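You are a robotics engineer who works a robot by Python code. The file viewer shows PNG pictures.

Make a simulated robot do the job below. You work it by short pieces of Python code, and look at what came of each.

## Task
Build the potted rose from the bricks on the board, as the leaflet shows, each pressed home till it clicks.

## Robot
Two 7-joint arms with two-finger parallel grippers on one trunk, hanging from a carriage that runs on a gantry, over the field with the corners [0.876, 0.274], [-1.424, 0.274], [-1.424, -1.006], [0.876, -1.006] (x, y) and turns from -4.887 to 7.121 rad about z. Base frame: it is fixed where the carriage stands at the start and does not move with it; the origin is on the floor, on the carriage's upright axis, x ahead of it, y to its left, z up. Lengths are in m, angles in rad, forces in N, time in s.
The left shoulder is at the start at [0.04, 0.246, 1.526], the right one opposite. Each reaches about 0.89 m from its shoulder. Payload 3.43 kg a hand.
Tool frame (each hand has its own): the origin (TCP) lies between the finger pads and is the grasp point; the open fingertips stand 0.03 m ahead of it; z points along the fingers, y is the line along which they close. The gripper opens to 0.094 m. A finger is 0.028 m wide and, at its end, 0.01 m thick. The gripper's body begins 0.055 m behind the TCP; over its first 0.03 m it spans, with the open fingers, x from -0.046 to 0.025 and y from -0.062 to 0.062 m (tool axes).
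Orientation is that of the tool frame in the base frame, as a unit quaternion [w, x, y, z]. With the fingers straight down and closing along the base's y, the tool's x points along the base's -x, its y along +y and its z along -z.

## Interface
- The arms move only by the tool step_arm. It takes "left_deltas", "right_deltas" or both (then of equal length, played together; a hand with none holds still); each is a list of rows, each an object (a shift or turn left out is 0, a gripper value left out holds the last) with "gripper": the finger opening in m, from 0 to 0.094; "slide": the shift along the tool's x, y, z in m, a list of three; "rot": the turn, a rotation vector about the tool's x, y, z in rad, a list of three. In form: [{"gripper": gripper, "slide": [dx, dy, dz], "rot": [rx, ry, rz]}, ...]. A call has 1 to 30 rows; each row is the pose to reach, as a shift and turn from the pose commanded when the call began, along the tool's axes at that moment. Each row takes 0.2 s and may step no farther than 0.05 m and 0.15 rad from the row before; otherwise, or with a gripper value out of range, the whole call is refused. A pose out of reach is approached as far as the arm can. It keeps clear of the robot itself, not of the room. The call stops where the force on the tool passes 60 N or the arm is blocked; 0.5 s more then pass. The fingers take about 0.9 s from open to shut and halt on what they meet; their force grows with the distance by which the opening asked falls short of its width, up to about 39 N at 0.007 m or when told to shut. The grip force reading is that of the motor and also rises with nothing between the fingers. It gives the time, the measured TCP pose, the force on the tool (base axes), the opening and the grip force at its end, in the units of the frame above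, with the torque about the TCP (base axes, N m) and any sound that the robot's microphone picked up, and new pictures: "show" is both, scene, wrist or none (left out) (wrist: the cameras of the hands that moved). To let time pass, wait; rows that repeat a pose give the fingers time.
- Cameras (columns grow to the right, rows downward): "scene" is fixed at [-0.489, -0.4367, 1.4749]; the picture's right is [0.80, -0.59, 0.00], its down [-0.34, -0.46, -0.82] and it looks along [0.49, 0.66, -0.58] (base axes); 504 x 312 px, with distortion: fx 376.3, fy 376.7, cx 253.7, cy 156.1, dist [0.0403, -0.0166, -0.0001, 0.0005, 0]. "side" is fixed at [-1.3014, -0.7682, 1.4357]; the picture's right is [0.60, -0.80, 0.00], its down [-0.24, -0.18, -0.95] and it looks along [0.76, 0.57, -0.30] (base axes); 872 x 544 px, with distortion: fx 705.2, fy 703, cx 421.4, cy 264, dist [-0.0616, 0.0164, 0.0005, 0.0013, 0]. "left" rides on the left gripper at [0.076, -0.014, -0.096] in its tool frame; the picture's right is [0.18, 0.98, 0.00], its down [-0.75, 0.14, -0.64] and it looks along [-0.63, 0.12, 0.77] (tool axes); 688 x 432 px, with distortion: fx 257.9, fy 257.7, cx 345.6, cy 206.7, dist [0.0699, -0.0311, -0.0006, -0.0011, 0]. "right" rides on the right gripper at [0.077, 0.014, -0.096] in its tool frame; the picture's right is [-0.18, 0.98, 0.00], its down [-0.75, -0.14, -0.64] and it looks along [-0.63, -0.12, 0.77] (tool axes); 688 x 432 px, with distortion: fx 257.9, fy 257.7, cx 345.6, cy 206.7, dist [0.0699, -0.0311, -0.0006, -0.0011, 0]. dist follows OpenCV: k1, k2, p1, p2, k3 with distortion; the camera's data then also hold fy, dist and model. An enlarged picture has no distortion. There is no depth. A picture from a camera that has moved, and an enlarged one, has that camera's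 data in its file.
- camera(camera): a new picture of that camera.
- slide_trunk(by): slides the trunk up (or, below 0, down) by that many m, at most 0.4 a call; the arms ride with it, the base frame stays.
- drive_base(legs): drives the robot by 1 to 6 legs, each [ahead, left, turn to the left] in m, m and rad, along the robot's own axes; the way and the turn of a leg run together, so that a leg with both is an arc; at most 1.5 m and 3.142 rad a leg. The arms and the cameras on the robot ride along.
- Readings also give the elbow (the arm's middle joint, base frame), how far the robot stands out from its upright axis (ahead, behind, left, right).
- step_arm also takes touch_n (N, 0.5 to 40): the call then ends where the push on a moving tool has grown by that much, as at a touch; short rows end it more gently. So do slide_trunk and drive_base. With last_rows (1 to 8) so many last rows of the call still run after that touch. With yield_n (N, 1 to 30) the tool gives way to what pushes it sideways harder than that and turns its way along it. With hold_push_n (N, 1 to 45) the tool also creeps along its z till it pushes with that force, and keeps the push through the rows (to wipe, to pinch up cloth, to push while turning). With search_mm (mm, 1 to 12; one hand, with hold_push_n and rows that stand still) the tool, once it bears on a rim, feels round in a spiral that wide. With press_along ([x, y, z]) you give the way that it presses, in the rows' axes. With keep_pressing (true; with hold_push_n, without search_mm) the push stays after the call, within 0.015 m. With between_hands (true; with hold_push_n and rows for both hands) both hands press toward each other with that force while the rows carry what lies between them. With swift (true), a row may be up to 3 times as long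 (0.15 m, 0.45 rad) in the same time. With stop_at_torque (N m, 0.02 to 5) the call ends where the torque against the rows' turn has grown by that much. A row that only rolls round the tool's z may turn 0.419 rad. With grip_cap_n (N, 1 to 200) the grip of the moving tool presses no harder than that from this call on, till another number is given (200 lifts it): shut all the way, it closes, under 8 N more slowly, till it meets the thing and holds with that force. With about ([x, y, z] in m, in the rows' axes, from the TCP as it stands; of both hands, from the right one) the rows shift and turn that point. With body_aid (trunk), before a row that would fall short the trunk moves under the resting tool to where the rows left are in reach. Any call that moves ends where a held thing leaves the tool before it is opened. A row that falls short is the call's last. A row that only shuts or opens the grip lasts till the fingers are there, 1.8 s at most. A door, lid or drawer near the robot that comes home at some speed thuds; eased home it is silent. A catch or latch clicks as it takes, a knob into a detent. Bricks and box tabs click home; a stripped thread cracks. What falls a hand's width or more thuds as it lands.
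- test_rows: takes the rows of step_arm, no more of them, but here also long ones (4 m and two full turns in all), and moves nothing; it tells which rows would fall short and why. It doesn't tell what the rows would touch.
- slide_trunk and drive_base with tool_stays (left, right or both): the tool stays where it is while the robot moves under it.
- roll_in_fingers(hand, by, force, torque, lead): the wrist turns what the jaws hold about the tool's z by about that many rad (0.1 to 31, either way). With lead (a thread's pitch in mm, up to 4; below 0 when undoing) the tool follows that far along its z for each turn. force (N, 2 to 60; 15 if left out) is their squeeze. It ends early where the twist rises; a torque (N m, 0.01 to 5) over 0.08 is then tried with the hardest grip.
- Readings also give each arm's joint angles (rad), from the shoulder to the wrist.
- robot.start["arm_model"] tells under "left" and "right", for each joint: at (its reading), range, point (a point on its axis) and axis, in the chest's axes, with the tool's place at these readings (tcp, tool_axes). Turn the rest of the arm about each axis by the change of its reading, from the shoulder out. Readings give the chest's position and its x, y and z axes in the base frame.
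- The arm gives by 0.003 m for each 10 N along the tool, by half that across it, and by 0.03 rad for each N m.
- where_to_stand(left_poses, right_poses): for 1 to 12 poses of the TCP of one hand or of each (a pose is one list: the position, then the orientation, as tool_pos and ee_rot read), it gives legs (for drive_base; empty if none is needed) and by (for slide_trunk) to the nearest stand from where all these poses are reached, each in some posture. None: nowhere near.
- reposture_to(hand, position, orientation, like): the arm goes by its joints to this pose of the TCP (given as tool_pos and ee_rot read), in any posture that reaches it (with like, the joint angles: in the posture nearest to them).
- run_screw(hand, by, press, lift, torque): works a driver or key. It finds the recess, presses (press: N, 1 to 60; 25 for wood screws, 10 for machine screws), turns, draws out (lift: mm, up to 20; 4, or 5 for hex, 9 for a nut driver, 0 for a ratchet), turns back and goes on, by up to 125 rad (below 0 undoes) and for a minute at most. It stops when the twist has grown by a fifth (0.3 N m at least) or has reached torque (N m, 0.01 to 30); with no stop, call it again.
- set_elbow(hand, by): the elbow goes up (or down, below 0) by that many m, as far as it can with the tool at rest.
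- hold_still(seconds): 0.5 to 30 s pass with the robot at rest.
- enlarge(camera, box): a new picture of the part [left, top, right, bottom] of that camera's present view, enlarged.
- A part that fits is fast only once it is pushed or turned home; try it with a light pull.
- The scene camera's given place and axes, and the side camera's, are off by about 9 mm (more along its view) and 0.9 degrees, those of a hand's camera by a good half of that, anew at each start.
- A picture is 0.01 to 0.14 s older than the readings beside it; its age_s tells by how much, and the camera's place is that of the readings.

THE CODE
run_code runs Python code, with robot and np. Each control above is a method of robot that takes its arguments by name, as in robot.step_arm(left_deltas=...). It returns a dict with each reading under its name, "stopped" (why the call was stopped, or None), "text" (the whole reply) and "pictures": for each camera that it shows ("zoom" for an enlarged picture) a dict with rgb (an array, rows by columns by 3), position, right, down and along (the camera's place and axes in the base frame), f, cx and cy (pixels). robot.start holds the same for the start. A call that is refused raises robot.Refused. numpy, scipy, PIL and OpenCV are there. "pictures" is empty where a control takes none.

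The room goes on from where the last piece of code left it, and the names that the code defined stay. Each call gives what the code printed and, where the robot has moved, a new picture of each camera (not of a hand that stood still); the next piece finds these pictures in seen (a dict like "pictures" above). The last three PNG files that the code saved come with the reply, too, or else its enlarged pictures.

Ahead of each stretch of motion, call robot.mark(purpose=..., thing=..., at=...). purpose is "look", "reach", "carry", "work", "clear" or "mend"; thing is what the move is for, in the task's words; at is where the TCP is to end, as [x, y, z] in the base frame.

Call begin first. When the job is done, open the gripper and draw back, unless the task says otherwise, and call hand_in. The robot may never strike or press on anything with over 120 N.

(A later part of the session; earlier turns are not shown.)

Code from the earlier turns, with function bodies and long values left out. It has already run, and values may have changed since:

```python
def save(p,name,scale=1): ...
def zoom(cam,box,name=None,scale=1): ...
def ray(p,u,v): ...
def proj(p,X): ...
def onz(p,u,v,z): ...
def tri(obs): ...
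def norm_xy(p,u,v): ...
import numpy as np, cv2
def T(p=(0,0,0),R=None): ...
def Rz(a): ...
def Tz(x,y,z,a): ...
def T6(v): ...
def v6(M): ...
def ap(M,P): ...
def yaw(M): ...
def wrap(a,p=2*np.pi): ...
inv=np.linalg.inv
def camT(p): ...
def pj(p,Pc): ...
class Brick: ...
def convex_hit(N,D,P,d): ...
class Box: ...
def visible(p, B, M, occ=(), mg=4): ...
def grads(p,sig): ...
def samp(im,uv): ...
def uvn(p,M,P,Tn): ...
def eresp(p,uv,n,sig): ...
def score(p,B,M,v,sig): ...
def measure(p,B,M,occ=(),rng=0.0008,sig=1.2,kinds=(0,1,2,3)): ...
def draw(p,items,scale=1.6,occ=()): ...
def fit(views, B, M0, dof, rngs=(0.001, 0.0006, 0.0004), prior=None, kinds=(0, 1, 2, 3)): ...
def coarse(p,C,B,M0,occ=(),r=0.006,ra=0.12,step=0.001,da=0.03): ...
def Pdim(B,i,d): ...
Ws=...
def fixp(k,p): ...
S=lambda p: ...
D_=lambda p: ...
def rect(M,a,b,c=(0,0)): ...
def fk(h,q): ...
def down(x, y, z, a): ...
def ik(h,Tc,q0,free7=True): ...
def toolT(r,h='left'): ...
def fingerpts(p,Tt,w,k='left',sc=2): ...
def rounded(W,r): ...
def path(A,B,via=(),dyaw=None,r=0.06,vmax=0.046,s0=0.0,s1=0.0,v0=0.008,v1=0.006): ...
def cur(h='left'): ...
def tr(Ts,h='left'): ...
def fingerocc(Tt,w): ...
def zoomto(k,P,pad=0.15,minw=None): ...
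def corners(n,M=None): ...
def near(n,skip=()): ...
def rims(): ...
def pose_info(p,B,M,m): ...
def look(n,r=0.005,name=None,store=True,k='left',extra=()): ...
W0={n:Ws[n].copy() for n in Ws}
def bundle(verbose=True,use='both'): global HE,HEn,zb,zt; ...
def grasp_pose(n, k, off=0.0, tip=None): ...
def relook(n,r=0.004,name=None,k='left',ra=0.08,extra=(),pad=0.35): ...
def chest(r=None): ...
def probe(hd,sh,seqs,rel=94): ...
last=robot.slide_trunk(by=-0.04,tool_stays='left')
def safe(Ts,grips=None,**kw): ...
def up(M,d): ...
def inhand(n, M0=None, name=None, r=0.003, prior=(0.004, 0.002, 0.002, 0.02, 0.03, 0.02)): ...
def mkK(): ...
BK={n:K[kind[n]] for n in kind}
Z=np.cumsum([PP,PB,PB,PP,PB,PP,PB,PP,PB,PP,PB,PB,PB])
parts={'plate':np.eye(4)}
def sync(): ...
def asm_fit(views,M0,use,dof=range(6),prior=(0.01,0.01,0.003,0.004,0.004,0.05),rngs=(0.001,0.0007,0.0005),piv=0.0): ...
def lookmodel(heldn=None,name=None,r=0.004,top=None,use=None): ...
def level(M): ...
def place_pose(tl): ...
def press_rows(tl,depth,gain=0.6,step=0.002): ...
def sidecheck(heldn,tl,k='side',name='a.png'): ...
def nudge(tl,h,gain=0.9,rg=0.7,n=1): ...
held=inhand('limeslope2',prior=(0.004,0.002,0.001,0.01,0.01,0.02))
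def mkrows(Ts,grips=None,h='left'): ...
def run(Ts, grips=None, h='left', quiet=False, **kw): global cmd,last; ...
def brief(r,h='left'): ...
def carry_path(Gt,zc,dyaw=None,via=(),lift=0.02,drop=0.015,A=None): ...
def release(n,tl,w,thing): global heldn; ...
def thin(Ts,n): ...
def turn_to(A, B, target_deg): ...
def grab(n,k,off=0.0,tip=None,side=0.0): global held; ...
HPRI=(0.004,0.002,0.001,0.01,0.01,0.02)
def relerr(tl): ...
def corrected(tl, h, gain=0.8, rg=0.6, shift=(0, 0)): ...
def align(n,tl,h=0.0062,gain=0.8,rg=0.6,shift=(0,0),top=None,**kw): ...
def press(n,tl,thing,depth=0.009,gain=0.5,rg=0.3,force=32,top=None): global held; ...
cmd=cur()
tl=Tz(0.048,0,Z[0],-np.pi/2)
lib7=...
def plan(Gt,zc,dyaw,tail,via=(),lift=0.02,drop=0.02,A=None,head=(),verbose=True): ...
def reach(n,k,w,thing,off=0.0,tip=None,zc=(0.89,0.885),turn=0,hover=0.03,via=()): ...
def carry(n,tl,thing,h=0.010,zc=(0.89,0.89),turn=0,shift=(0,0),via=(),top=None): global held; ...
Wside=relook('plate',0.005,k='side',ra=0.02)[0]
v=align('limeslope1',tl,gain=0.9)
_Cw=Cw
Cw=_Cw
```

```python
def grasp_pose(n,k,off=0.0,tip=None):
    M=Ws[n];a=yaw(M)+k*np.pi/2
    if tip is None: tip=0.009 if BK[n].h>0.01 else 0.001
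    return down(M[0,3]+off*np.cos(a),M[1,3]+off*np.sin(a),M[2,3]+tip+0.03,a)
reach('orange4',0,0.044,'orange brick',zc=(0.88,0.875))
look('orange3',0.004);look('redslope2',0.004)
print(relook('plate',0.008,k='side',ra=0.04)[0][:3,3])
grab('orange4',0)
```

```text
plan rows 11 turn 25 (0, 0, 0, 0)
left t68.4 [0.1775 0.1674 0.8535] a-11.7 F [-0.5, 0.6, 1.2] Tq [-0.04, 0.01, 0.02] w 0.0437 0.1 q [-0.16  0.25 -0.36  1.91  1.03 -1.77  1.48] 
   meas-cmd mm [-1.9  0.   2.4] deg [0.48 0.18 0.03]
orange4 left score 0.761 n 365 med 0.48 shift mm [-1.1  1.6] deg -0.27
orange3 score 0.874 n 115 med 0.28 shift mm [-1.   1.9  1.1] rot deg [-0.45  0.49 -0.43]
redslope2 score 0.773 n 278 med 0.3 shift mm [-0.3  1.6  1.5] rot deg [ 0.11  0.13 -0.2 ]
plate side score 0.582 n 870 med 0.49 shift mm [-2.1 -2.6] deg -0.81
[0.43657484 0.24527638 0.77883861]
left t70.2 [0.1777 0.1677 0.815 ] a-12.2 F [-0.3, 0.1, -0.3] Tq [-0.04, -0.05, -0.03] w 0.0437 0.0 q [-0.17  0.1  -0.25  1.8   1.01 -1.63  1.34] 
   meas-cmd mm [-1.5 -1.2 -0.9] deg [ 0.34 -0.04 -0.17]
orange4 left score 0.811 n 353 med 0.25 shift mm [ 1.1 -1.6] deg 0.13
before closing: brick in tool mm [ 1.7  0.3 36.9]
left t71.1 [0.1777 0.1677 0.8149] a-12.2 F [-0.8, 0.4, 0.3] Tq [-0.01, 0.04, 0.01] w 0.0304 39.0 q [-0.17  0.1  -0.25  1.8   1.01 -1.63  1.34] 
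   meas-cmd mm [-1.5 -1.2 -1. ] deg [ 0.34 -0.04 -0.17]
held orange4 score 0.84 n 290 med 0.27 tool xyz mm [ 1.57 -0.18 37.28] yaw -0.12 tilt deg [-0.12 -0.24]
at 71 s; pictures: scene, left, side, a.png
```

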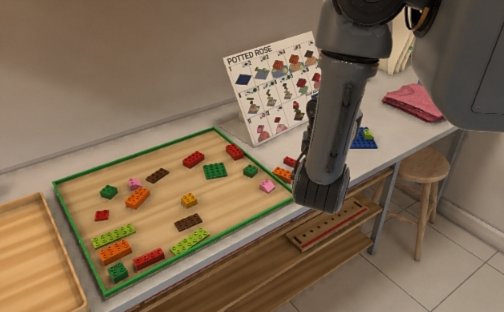

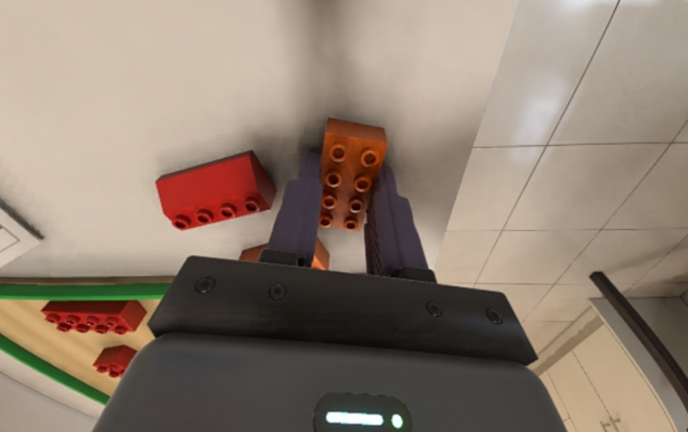

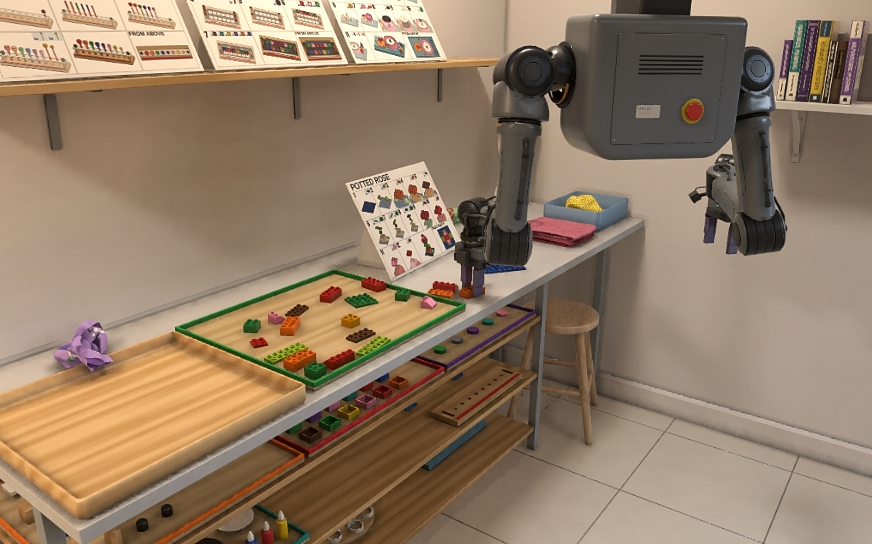

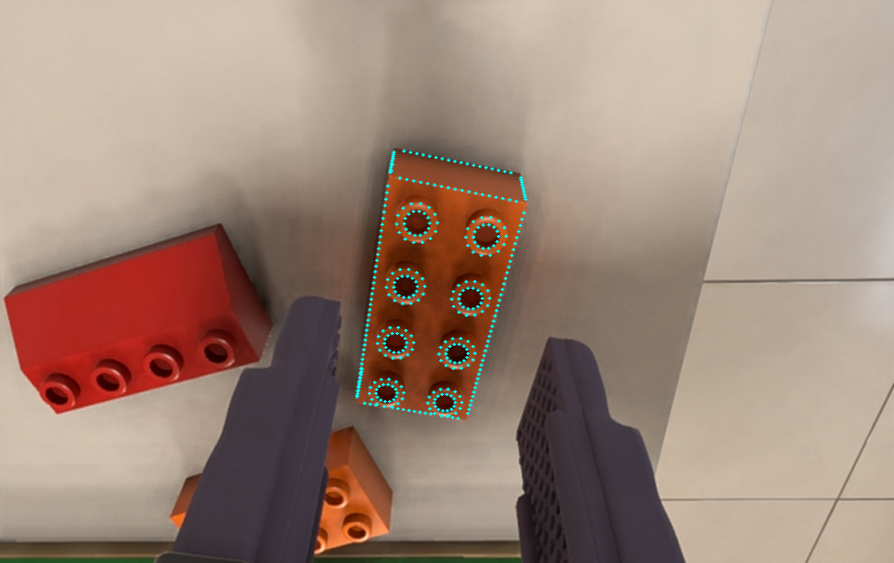

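```python
def grab(n,k,off=0.0,tip=None,side=0.0):
    global held
    G=grasp_pose(n,k,off,tip)@T((0,side,0))
    safe(path(cmd,G,[up(G,0.02)[:3,3]]),touch_n=6)
    if last['stopped']: raise RuntimeError('touched')
    M,sc=relook(n,0.003,pad=1.0)
    if sc<0.55: raise RuntimeError('brick not between the fingers')
    held=inv(cur())@M;print('before closing: brick in tool mm',np.round(held[:3,3]*1e3,1))
    run([cmd],[0.0],quiet=True);print('grip',last['left_grip_width'],last['left_gripper_force'],last['left_wrist_force'])
    held[1,3]=-0.0002
    held=inhand(n,prior=HPRI)
def align(n,tl,h=0.0062,gain=0.9,rg=0.6,shift=(0,0),top=None,**kw):
    B=corrected(tl,h,gain,rg,shift)
    if cmd[2,3]-B[2,3]>0.008: P=path(cmd,B,[B[:3,3]+[0,0,(cmd[2,3]-B[2,3])*0.85]],v0=0.004,v1=0.003)
    else: P=[cmd@T6(v6(inv(cmd)@B)*f) for f in (0.5,1)]
    run(P,**kw);lookmodel(n,'c.png',r=0.004,top=top);return relerr(tl)
SHO=ap(chest(),[0.04,0.2462,0])
def press(n,tl,thing,depth=0.009,gain=0.5,rg=0.3,force=32,top=None,ff=0.45,hc=0.002):
    global held,cmd0
    h=(inv(Ws['plate'])@cur()@held)[2,3]-tl[2,3];B=corrected(tl,h,gain,rg);nz=np.array([0,0,1.]);cmd0=B
    rad=B[:3,3]-SHO;rad[2]=0;rad/=np.linalg.norm(rad)
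    N=int(np.ceil((h+depth)/0.0025));ds=[(h+depth)*(i+1)/N for i in range(N)]
    P=[T(-nz*d-rad*ff*max(0,d-h+hc))@B for d in ds]
    if h<0.007 and gain>0: P=[T(-nz*0.0005)@B]+P
    robot.mark(purpose='work',thing=thing,at=place_pose(tl)[:3,3].tolist())
    run(P,touch_n=force);ck='click' in last['text']
    held=inhand(n,prior=HPRI);lookmodel(n,'c.png',r=0.006,top=top);v=relerr(tl)
    return ck,v
def release(n,tl,w,thing):
    A=cur();B=cmd.copy()
    if last['left_wrist_force'][2]>4: B[:2,3]=0.5*(cmd0[:2,3]+A[:2,3])
    B[2,3]=A[2,3]+0.0003
    robot.mark(purpose='clear',thing=thing,at=B[:3,3].tolist())
    mid=B.copy();mid[:3,3]=(B[:3,3]+cmd[:3,3])/2
    run([mid,B,B],[None,None,w])
    parts[n]=tl;sync();lookmodel(r=0.006)
tl=Tz(0,-0.016,Z[0],0)
carry('orange4',tl,'orange brick',h=0.027,zc=(0.875,0.885))
```

```text
plan rows 11 turn -23 (0, 0, 0, 0)
left t73.8 [0.4274 0.2366 0.8493] a-34.4 F [0.0, 0.5, 0.1] Tq [0.01, -0.03, -0.01] w 0.0304 38.9 q [ 0.48 -0.17 -0.29  1.04  0.67 -1.54  1.36] 
   meas-cmd mm [-0.9  1.3 -0.2] deg [ 0.12 -0.12  0.08]
held orange4 score 0.915 n 291 med 0.26 tool xyz mm [ 1.9  -0.23 37.04] yaw -0.07 tilt deg [-0.02 -0.62]
model score 0.788 n 1315 med 0.25 shift mm [-1.2 -0.1 -0.1] yaw -35.21 tilt [-0.0035  0.0025] pos [0.4374 0.2478 0.7787]
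brick vs seat (plate axes): mm [ 0.18  1.53 27.13] deg [ 0.28 -0.16  0.7 ]
at 74 s; pictures: scene, left, side, c.png
```

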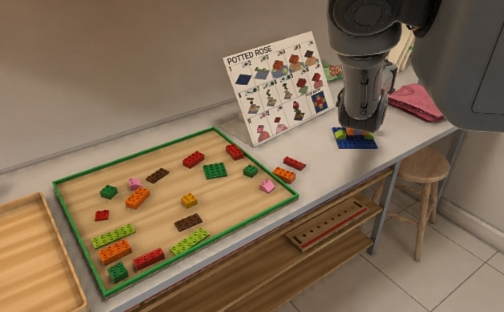

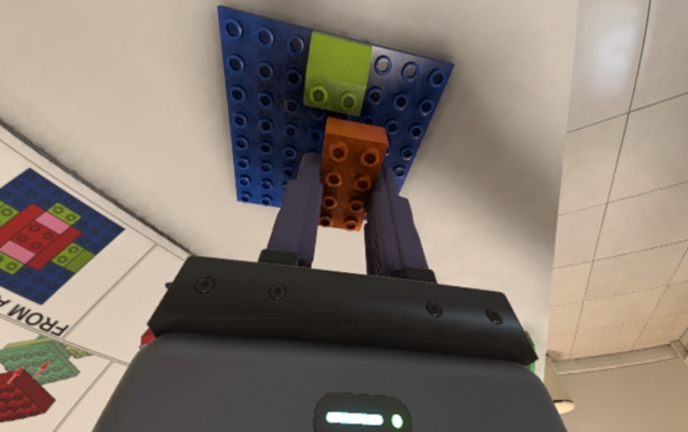

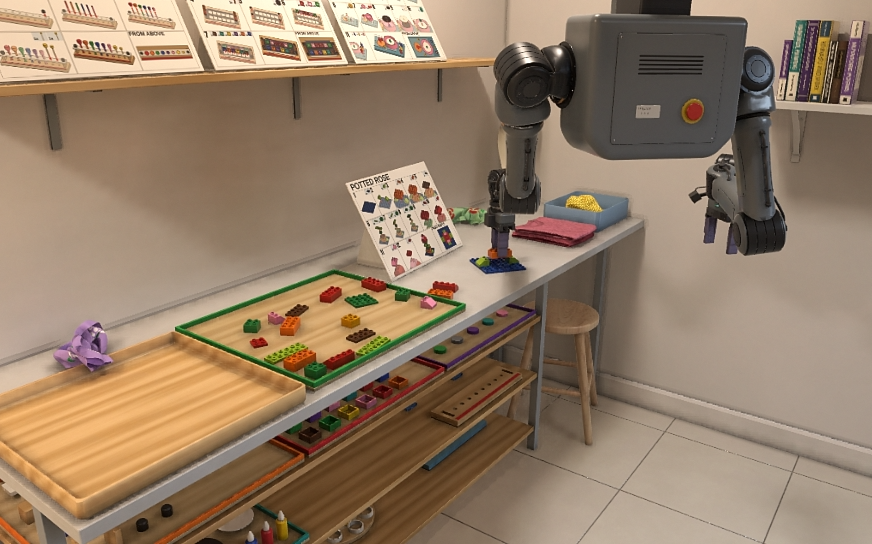

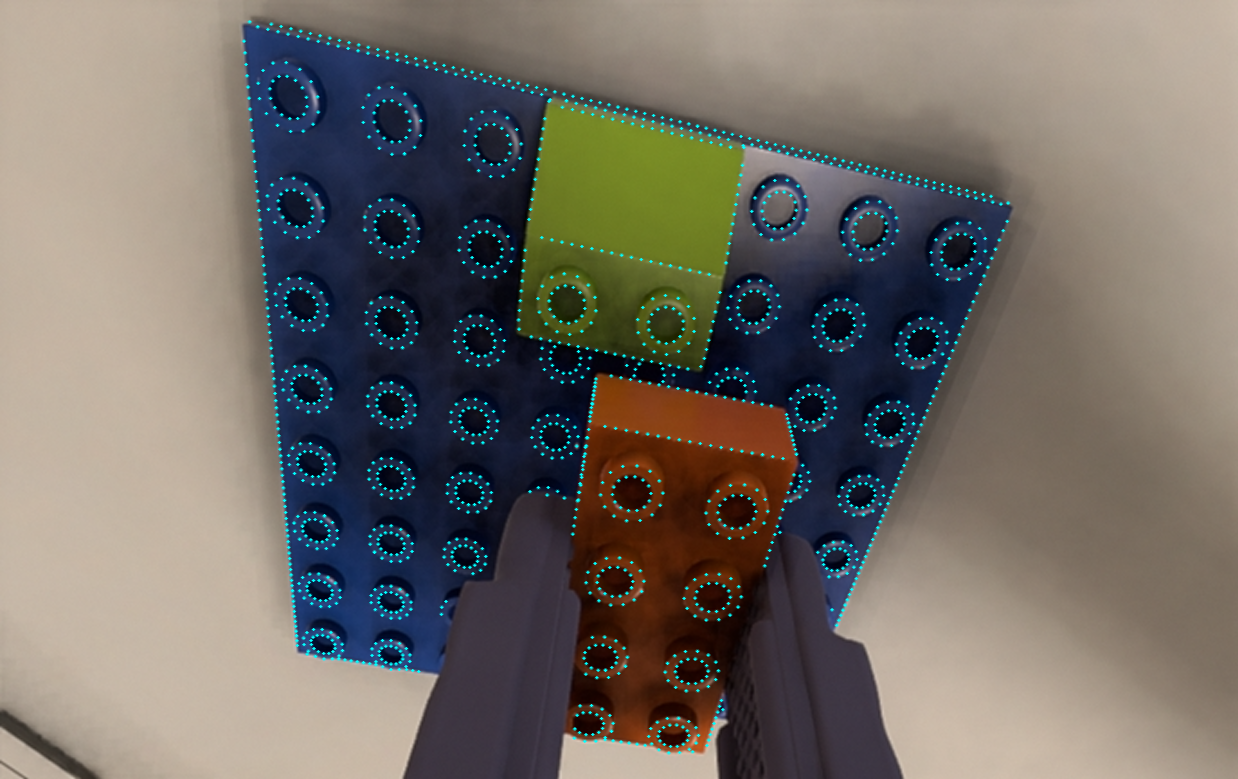

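```python
v=align('orange4',tl,gain=0.8,touch_n=6)
```

```text
left t75.0 [0.4286 0.2342 0.827 ] a-35.0 F [0.1, 0.6, -0.7] Tq [0.01, 0.02, 0.0] w 0.0304 38.6 q [ 0.48 -0.2  -0.24  0.97  0.63 -1.46  1.36] 
   meas-cmd mm [ 1.  -0.2 -1.6] deg [ 0.42 -0.37  0.13]
model score 0.741 n 1309 med 0.25 shift mm [ 1.2 -1.5 -0.3] yaw -35.14 tilt [-0.0033 -0.0003] pos [0.4386 0.2463 0.7785]
brick vs seat (plate axes): mm [0.57 0.94 5.13] deg [ 0.37 -0.19  0.04]
at 75 s; pictures: scene, left, side, c.png
```

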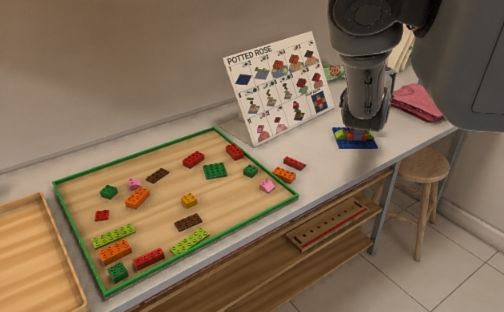

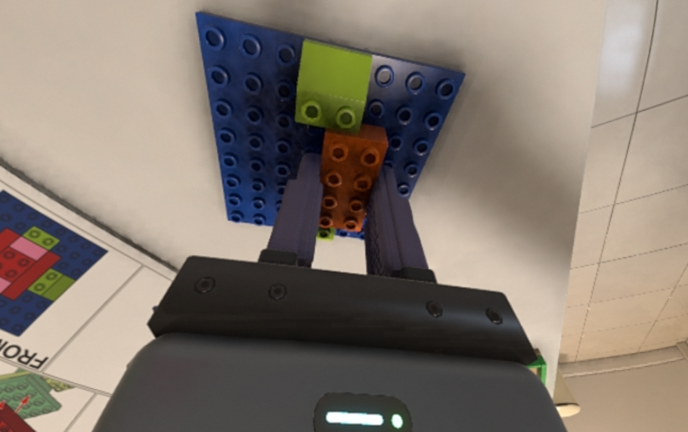

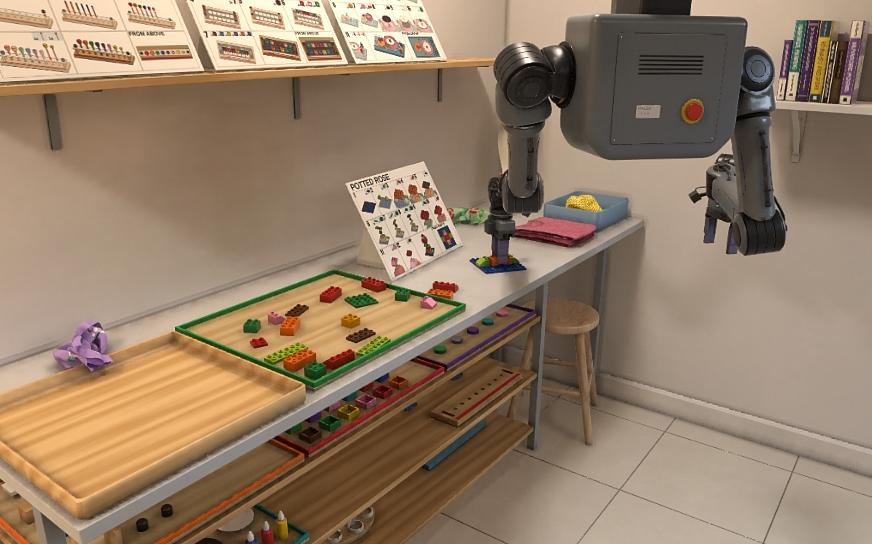

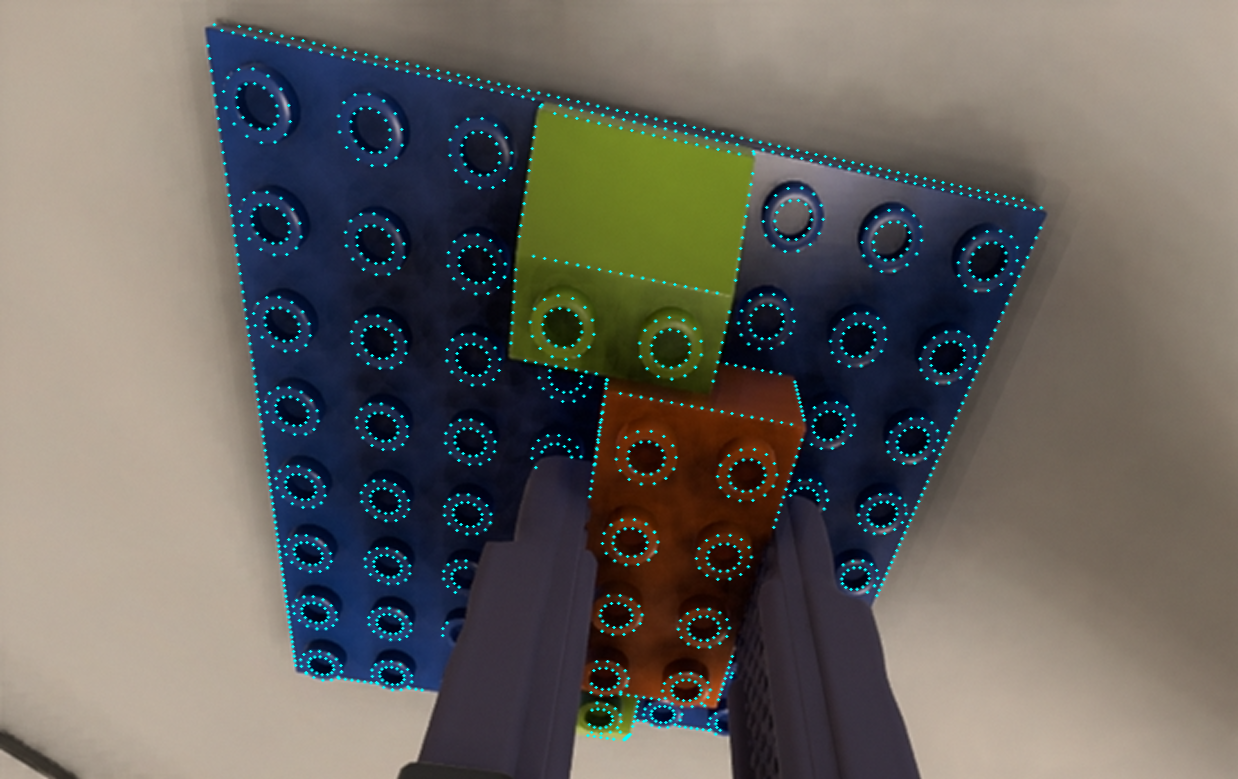

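```python
ck,v=press('orange4',tl,'orange brick',gain=0.7,depth=0.010,force=36)
```

```text
left t76.9 [0.427  0.2352 0.8227] a-35.3 F [-0.3, 0.1, 17.1] Tq [-0.15, 0.02, 0.14] w 0.0304 38.9 q [ 0.47 -0.2  -0.23  0.96  0.63 -1.45  1.36] 
   > heard: click
   meas-cmd mm [4.5 4.1 9.2] deg [ 0.33 -0.19 -0.09]
held orange4 score 0.858 n 286 med 0.26 tool xyz mm [ 2.04 -0.21 36.8 ] yaw -0.04 tilt deg [-0.13 -0.53]
model score 0.737 n 1292 med 0.26 shift mm [-1.   1.4  0.6] yaw -35.2 tilt [-0.0004  0.001 ] pos [0.4376 0.2477 0.7791]
brick vs seat (plate axes): mm [0.32 0.01 0.42] deg [ 0.13 -0.04 -0.12]
at 77 s; pictures: scene, left, side, c.png
```

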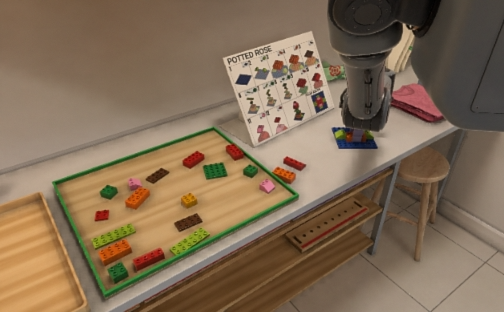

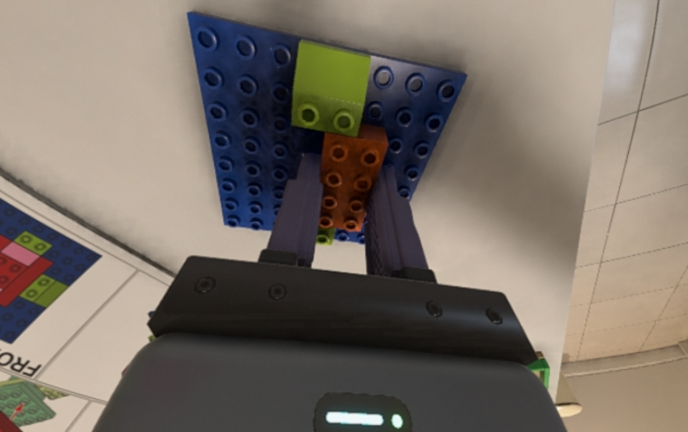

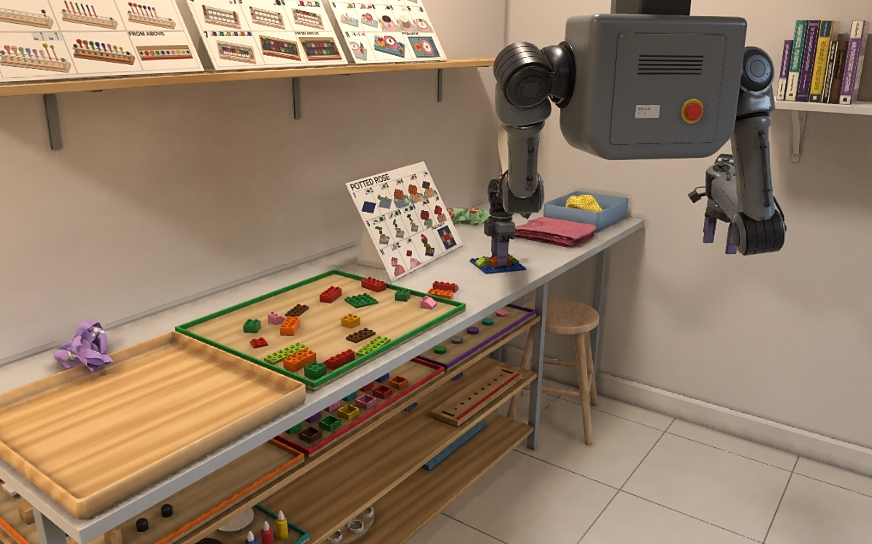

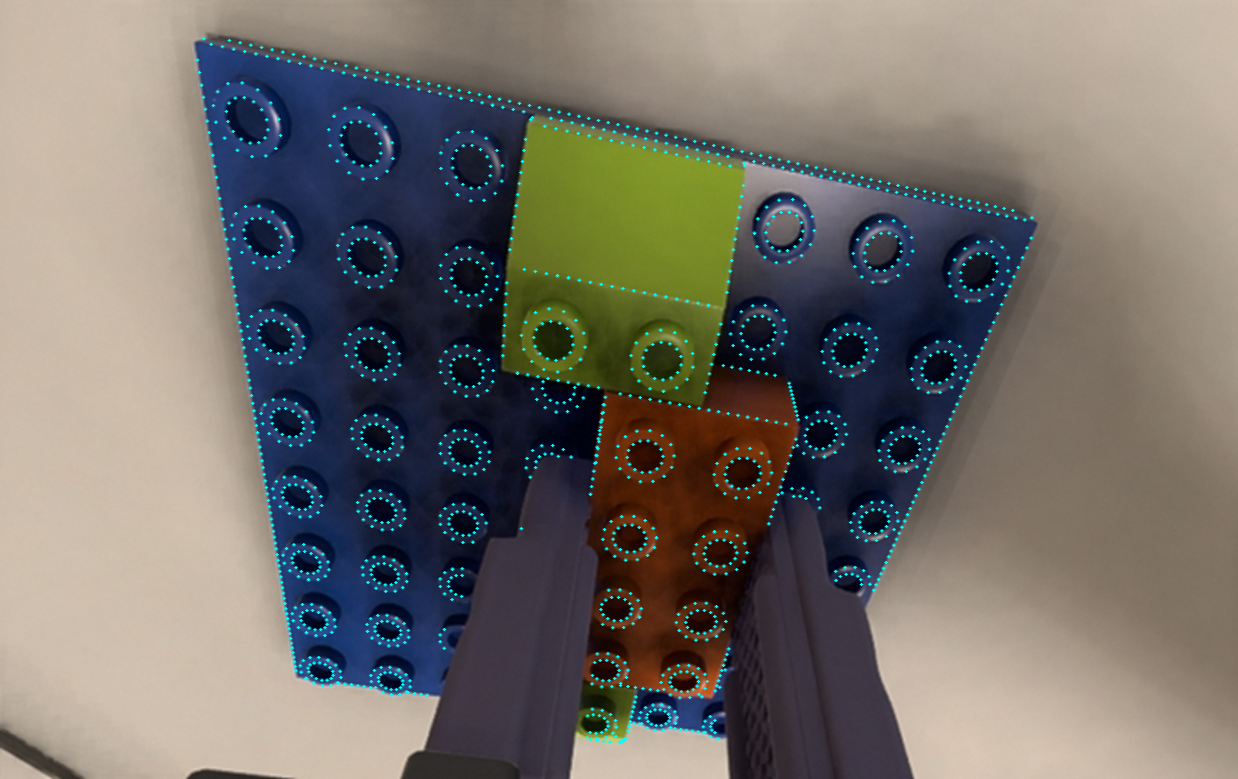

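```python
release('orange4',tl,0.046,'orange brick')
reach('orange3',3,0.076,'orange brick',off=-0.016,zc=(0.875,0.875),turn=-125)
grab('orange3',3,off=-0.016)
```

```text
left t77.9 [0.4267 0.2353 0.8214] a-35.2 F [0.0, -0.2, -0.4] Tq [-0.01, 0.04, -0.01] w 0.0463 0.0 q [ 0.48 -0.2  -0.23  0.96  0.63 -1.44  1.36] 
   meas-cmd mm [-0.3  0.6 -1.6] deg [ 0.29 -0.3   0.02]
model score 0.674 n 1655 med 0.27 shift mm [-0.3 -0.1 -1.3] yaw -35.11 tilt [-0.0023 -0.    ] pos [0.4373 0.2476 0.7777]
plan rows 19 turn -124 (-0.025, 0, 0, 0)
left t82.2 [0.1198 0.2244 0.8504] a-159.5 F [0.2, 0.4, -0.2] Tq [0.01, 0.01, -0.01] w 0.0763 0.0 q [-0.19 -0.12  0.38  1.92 -0.29 -1.7  -0.58] 
   meas-cmd mm [ 2.3  0.5 -0.7] deg [ 0.49 -0.14 -0.05]
orange3 left score 0.758 n 334 med 0.44 shift mm [1.9 1.4] deg -0.08
left t84.1 [0.1186 0.2261 0.8162] a-159.4 F [0.1, -0.5, 0.2] Tq [0.03, -0.03, -0.01] w 0.0763 0.1 q [-0.2  -0.08  0.36  1.83 -0.28 -1.6  -0.56] 
   meas-cmd mm [-0.9  0.9 -0.9] deg [0.34 0.06 0.14]
orange3 left score 0.807 n 326 med 0.38 shift mm [-1.  -0.1] deg 0.11
before closing: brick in tool mm [16.5 -1.1 38.1]
grip 0.0623 38.9 [-0.3, 0.1, 0.4]
held orange3 score 0.808 n 322 med 0.31 tool xyz mm [17.26 -0.27 37.24] yaw 90.0 tilt deg [ 0.46 -0.19]
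at 85 s; pictures: scene, left, side, a.png
```

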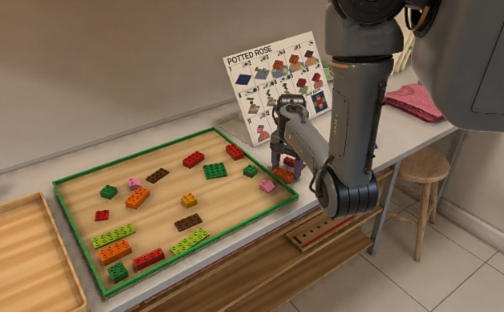

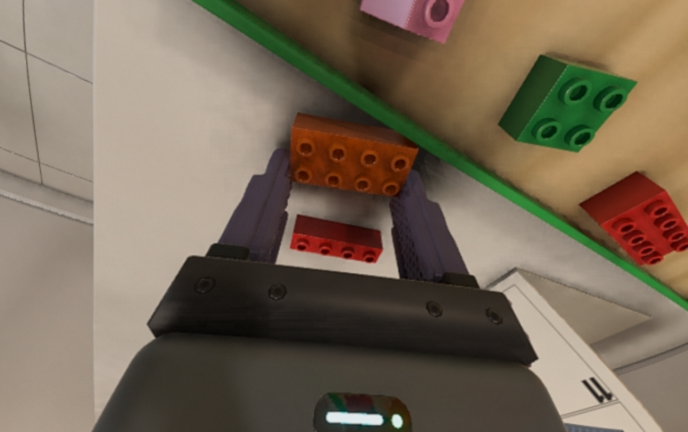

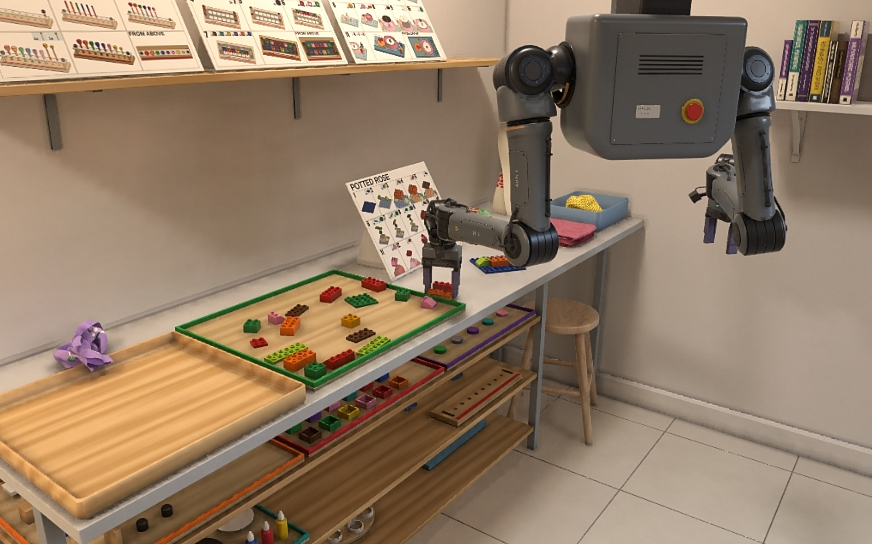

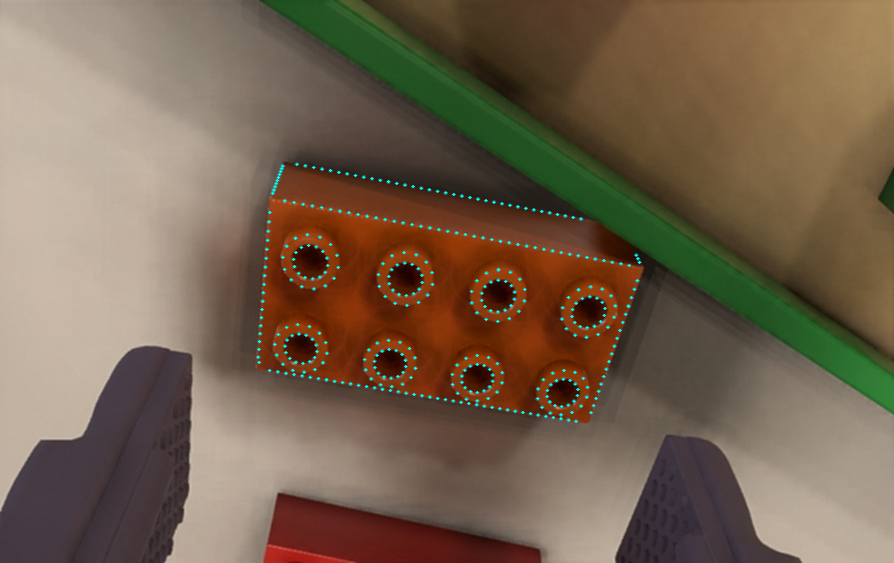

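```python
def seat(x,y,z,base_yaw,sym,cam_deg):
    # of the equal turns of the brick, the one that puts the hand camera nearest to that heading
    c=[Tz(x,y,z,base_yaw+2*np.pi*i/sym) for i in range(sym)]
    return min(c,key=lambda t:abs(wrap(yaw(place_pose(t))-np.radians(cam_deg))))
tl=seat(0,0.016,Z[0],0,2,235)
carry('orange3',tl,'orange brick',h=0.027,zc=(0.875,0.885),shift=(0,0.002))
```

```text
plan rows 13 turn 34 (0, 0, 0, 0)
left t89.7 [0.4607 0.2767 0.8481] a-125.2 F [-0.3, 0.0, 1.0] Tq [0.02, -0.01, 0.02] w 0.0623 39.3 q [ 0.72 -0.25 -0.09  0.65  0.68 -1.35 -0.31] 
   meas-cmd mm [ 3.1  0.3 -0.3] deg [ 0.19  0.05 -0.13]
held orange3 score 0.885 n 334 med 0.29 tool xyz mm [17.22 -0.31 37.24] yaw 89.95 tilt deg [ 0.59 -0.34]
model score 0.738 n 1171 med 0.25 shift mm [ 1.8 -1.2  0.3] yaw -35.26 tilt [0.0011 0.004 ] pos [0.4391 0.2464 0.778 ]
brick vs seat (plate axes): mm [ 0.13  4.03 26.42] deg [ 0.19  0.11 -0.02]
at 90 s; pictures: scene, left, side, c.png
```

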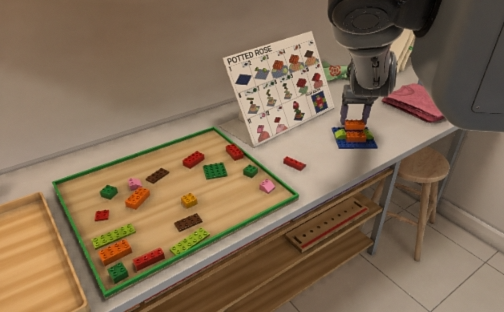

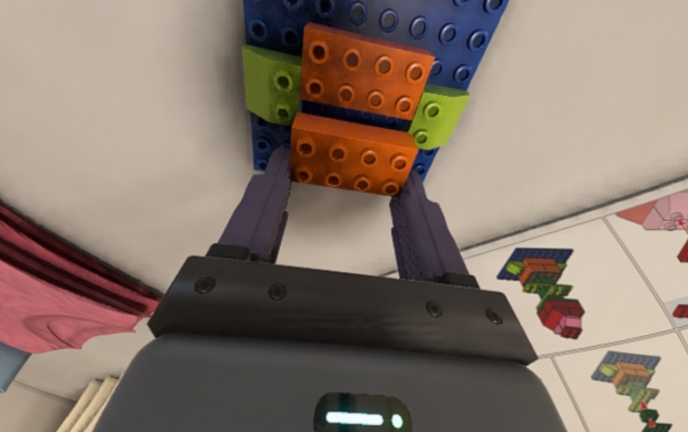

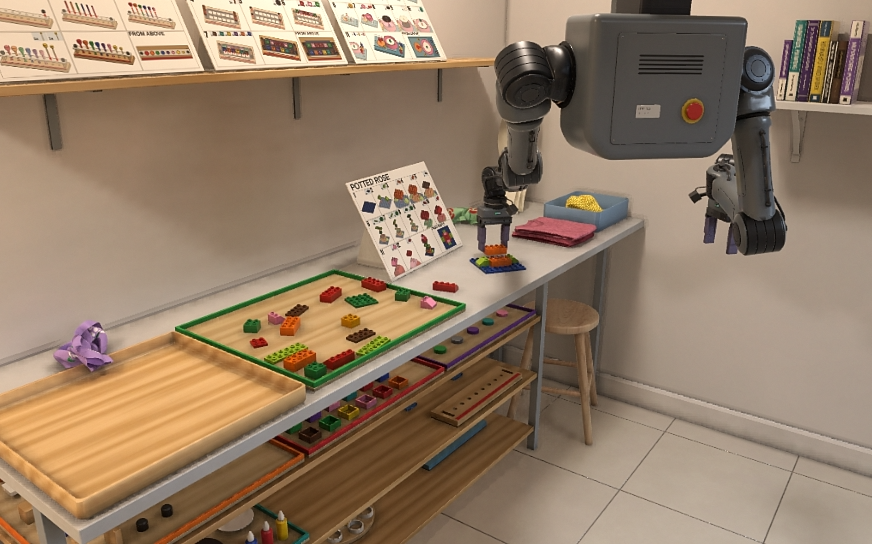

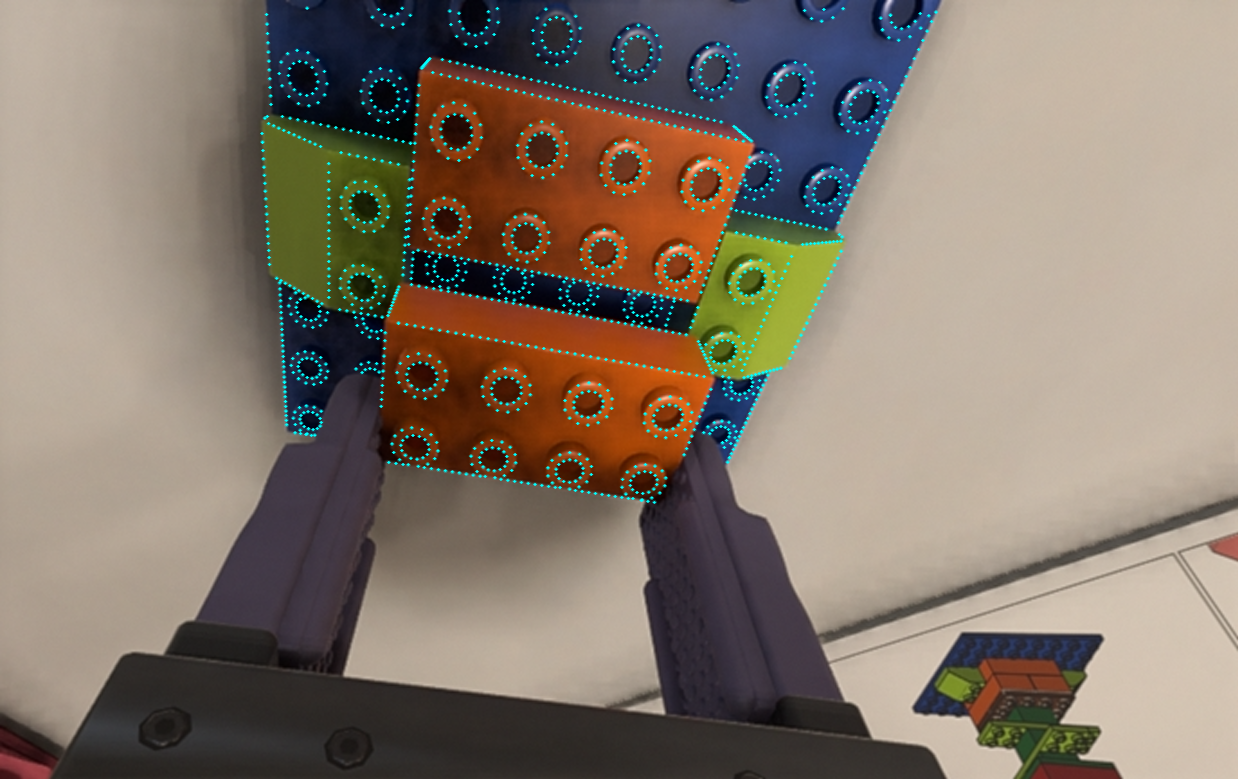

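```python
def align(n,tl,h=0.0065,gain=0.9,rg=0.6,shift=(0,0),top=None,slant=False,**kw):
    B=corrected(tl,h,gain,rg,shift)
    if slant: P=path(cmd,B,v0=0.004,v1=0.003)
    elif cmd[2,3]-B[2,3]>0.008: P=path(cmd,B,[B[:3,3]+[0,0,(cmd[2,3]-B[2,3])*0.85]],v0=0.004,v1=0.003)
    else: P=[cmd@T6(v6(inv(cmd)@B)*f) for f in (0.5,1)]
    run(P,**kw);lookmodel(n,'c.png',r=0.004,top=top);return relerr(tl)
v=align('orange3',tl,gain=0.9,slant=True,touch_n=6)
```

```text
left t90.8 [0.4566 0.2746 0.8288] a-125.2 F [0.0, -0.4, -0.2] Tq [-0.04, -0.04, -0.01] w 0.0623 39.1 q [ 0.72 -0.26 -0.06  0.59  0.62 -1.28 -0.28] 
   meas-cmd mm [1.2 1.1 0.3] deg [ 0.32  0.04 -0.15]
model score 0.765 n 1261 med 0.26 shift mm [-1.5  0.9  0.7] yaw -35.18 tilt [0.0002 0.0025] pos [0.4377 0.2474 0.7787]
brick vs seat (plate axes): mm [-0.29  0.12  6.38] deg [ 0.1  0.1 -0.1]
at 91 s; pictures: scene, left, side, c.png
```

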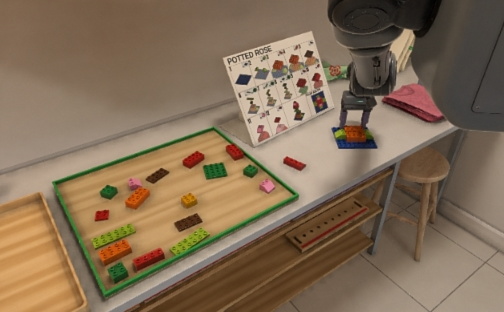

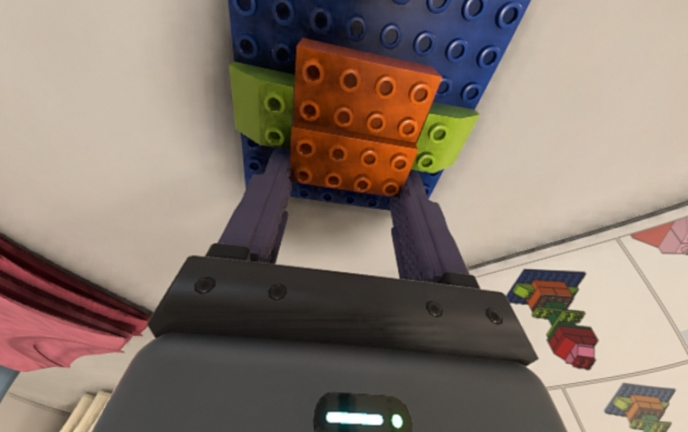

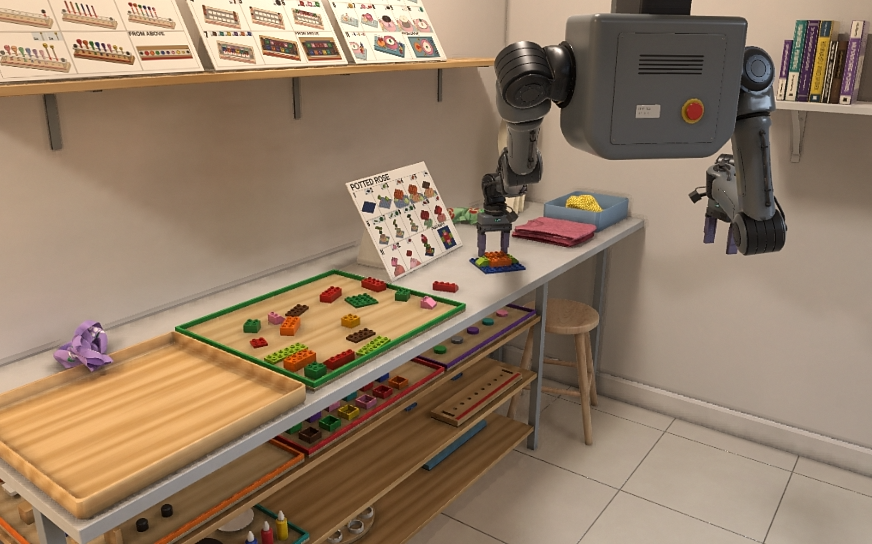

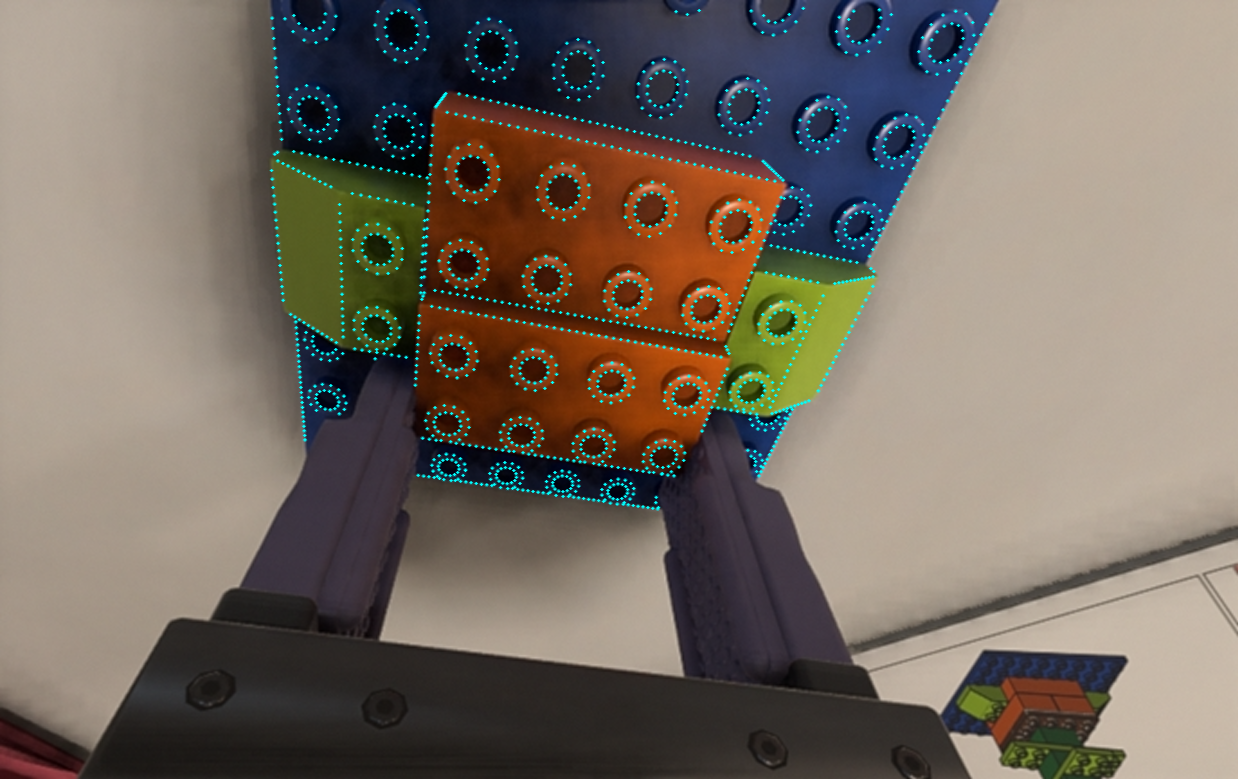

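```python
ck,v=press('orange3',tl,'orange brick',gain=0,depth=0.011,force=36)
```

```text
left t92.5 [0.4562 0.2749 0.8217] a-125.2 F [-2.9, -1.4, 25.2] Tq [-0.33, 0.13, -0.02] w 0.0623 39.2 q [ 0.72 -0.26 -0.04  0.57  0.6  -1.26 -0.26] 
   > heard: click
   meas-cmd mm [ 5.6  4.8 10.6] deg [ 0.21  0.09 -0.24]
held orange3 score 0.815 n 328 med 0.44 tool xyz mm [16.93 -0.23 37.38] yaw 90.03 tilt deg [0.47 0.01]
model score 0.794 n 1274 med 0.26 shift mm [-0.6  0.4 -0.7] yaw -35.24 tilt [0.0017 0.0025] pos [0.4371 0.2478 0.7781]
brick vs seat (plate axes): mm [-0.18  0.32 -0.13] deg [0.34 0.09 0.04]
at 93 s; pictures: scene, left, side, c.png
```

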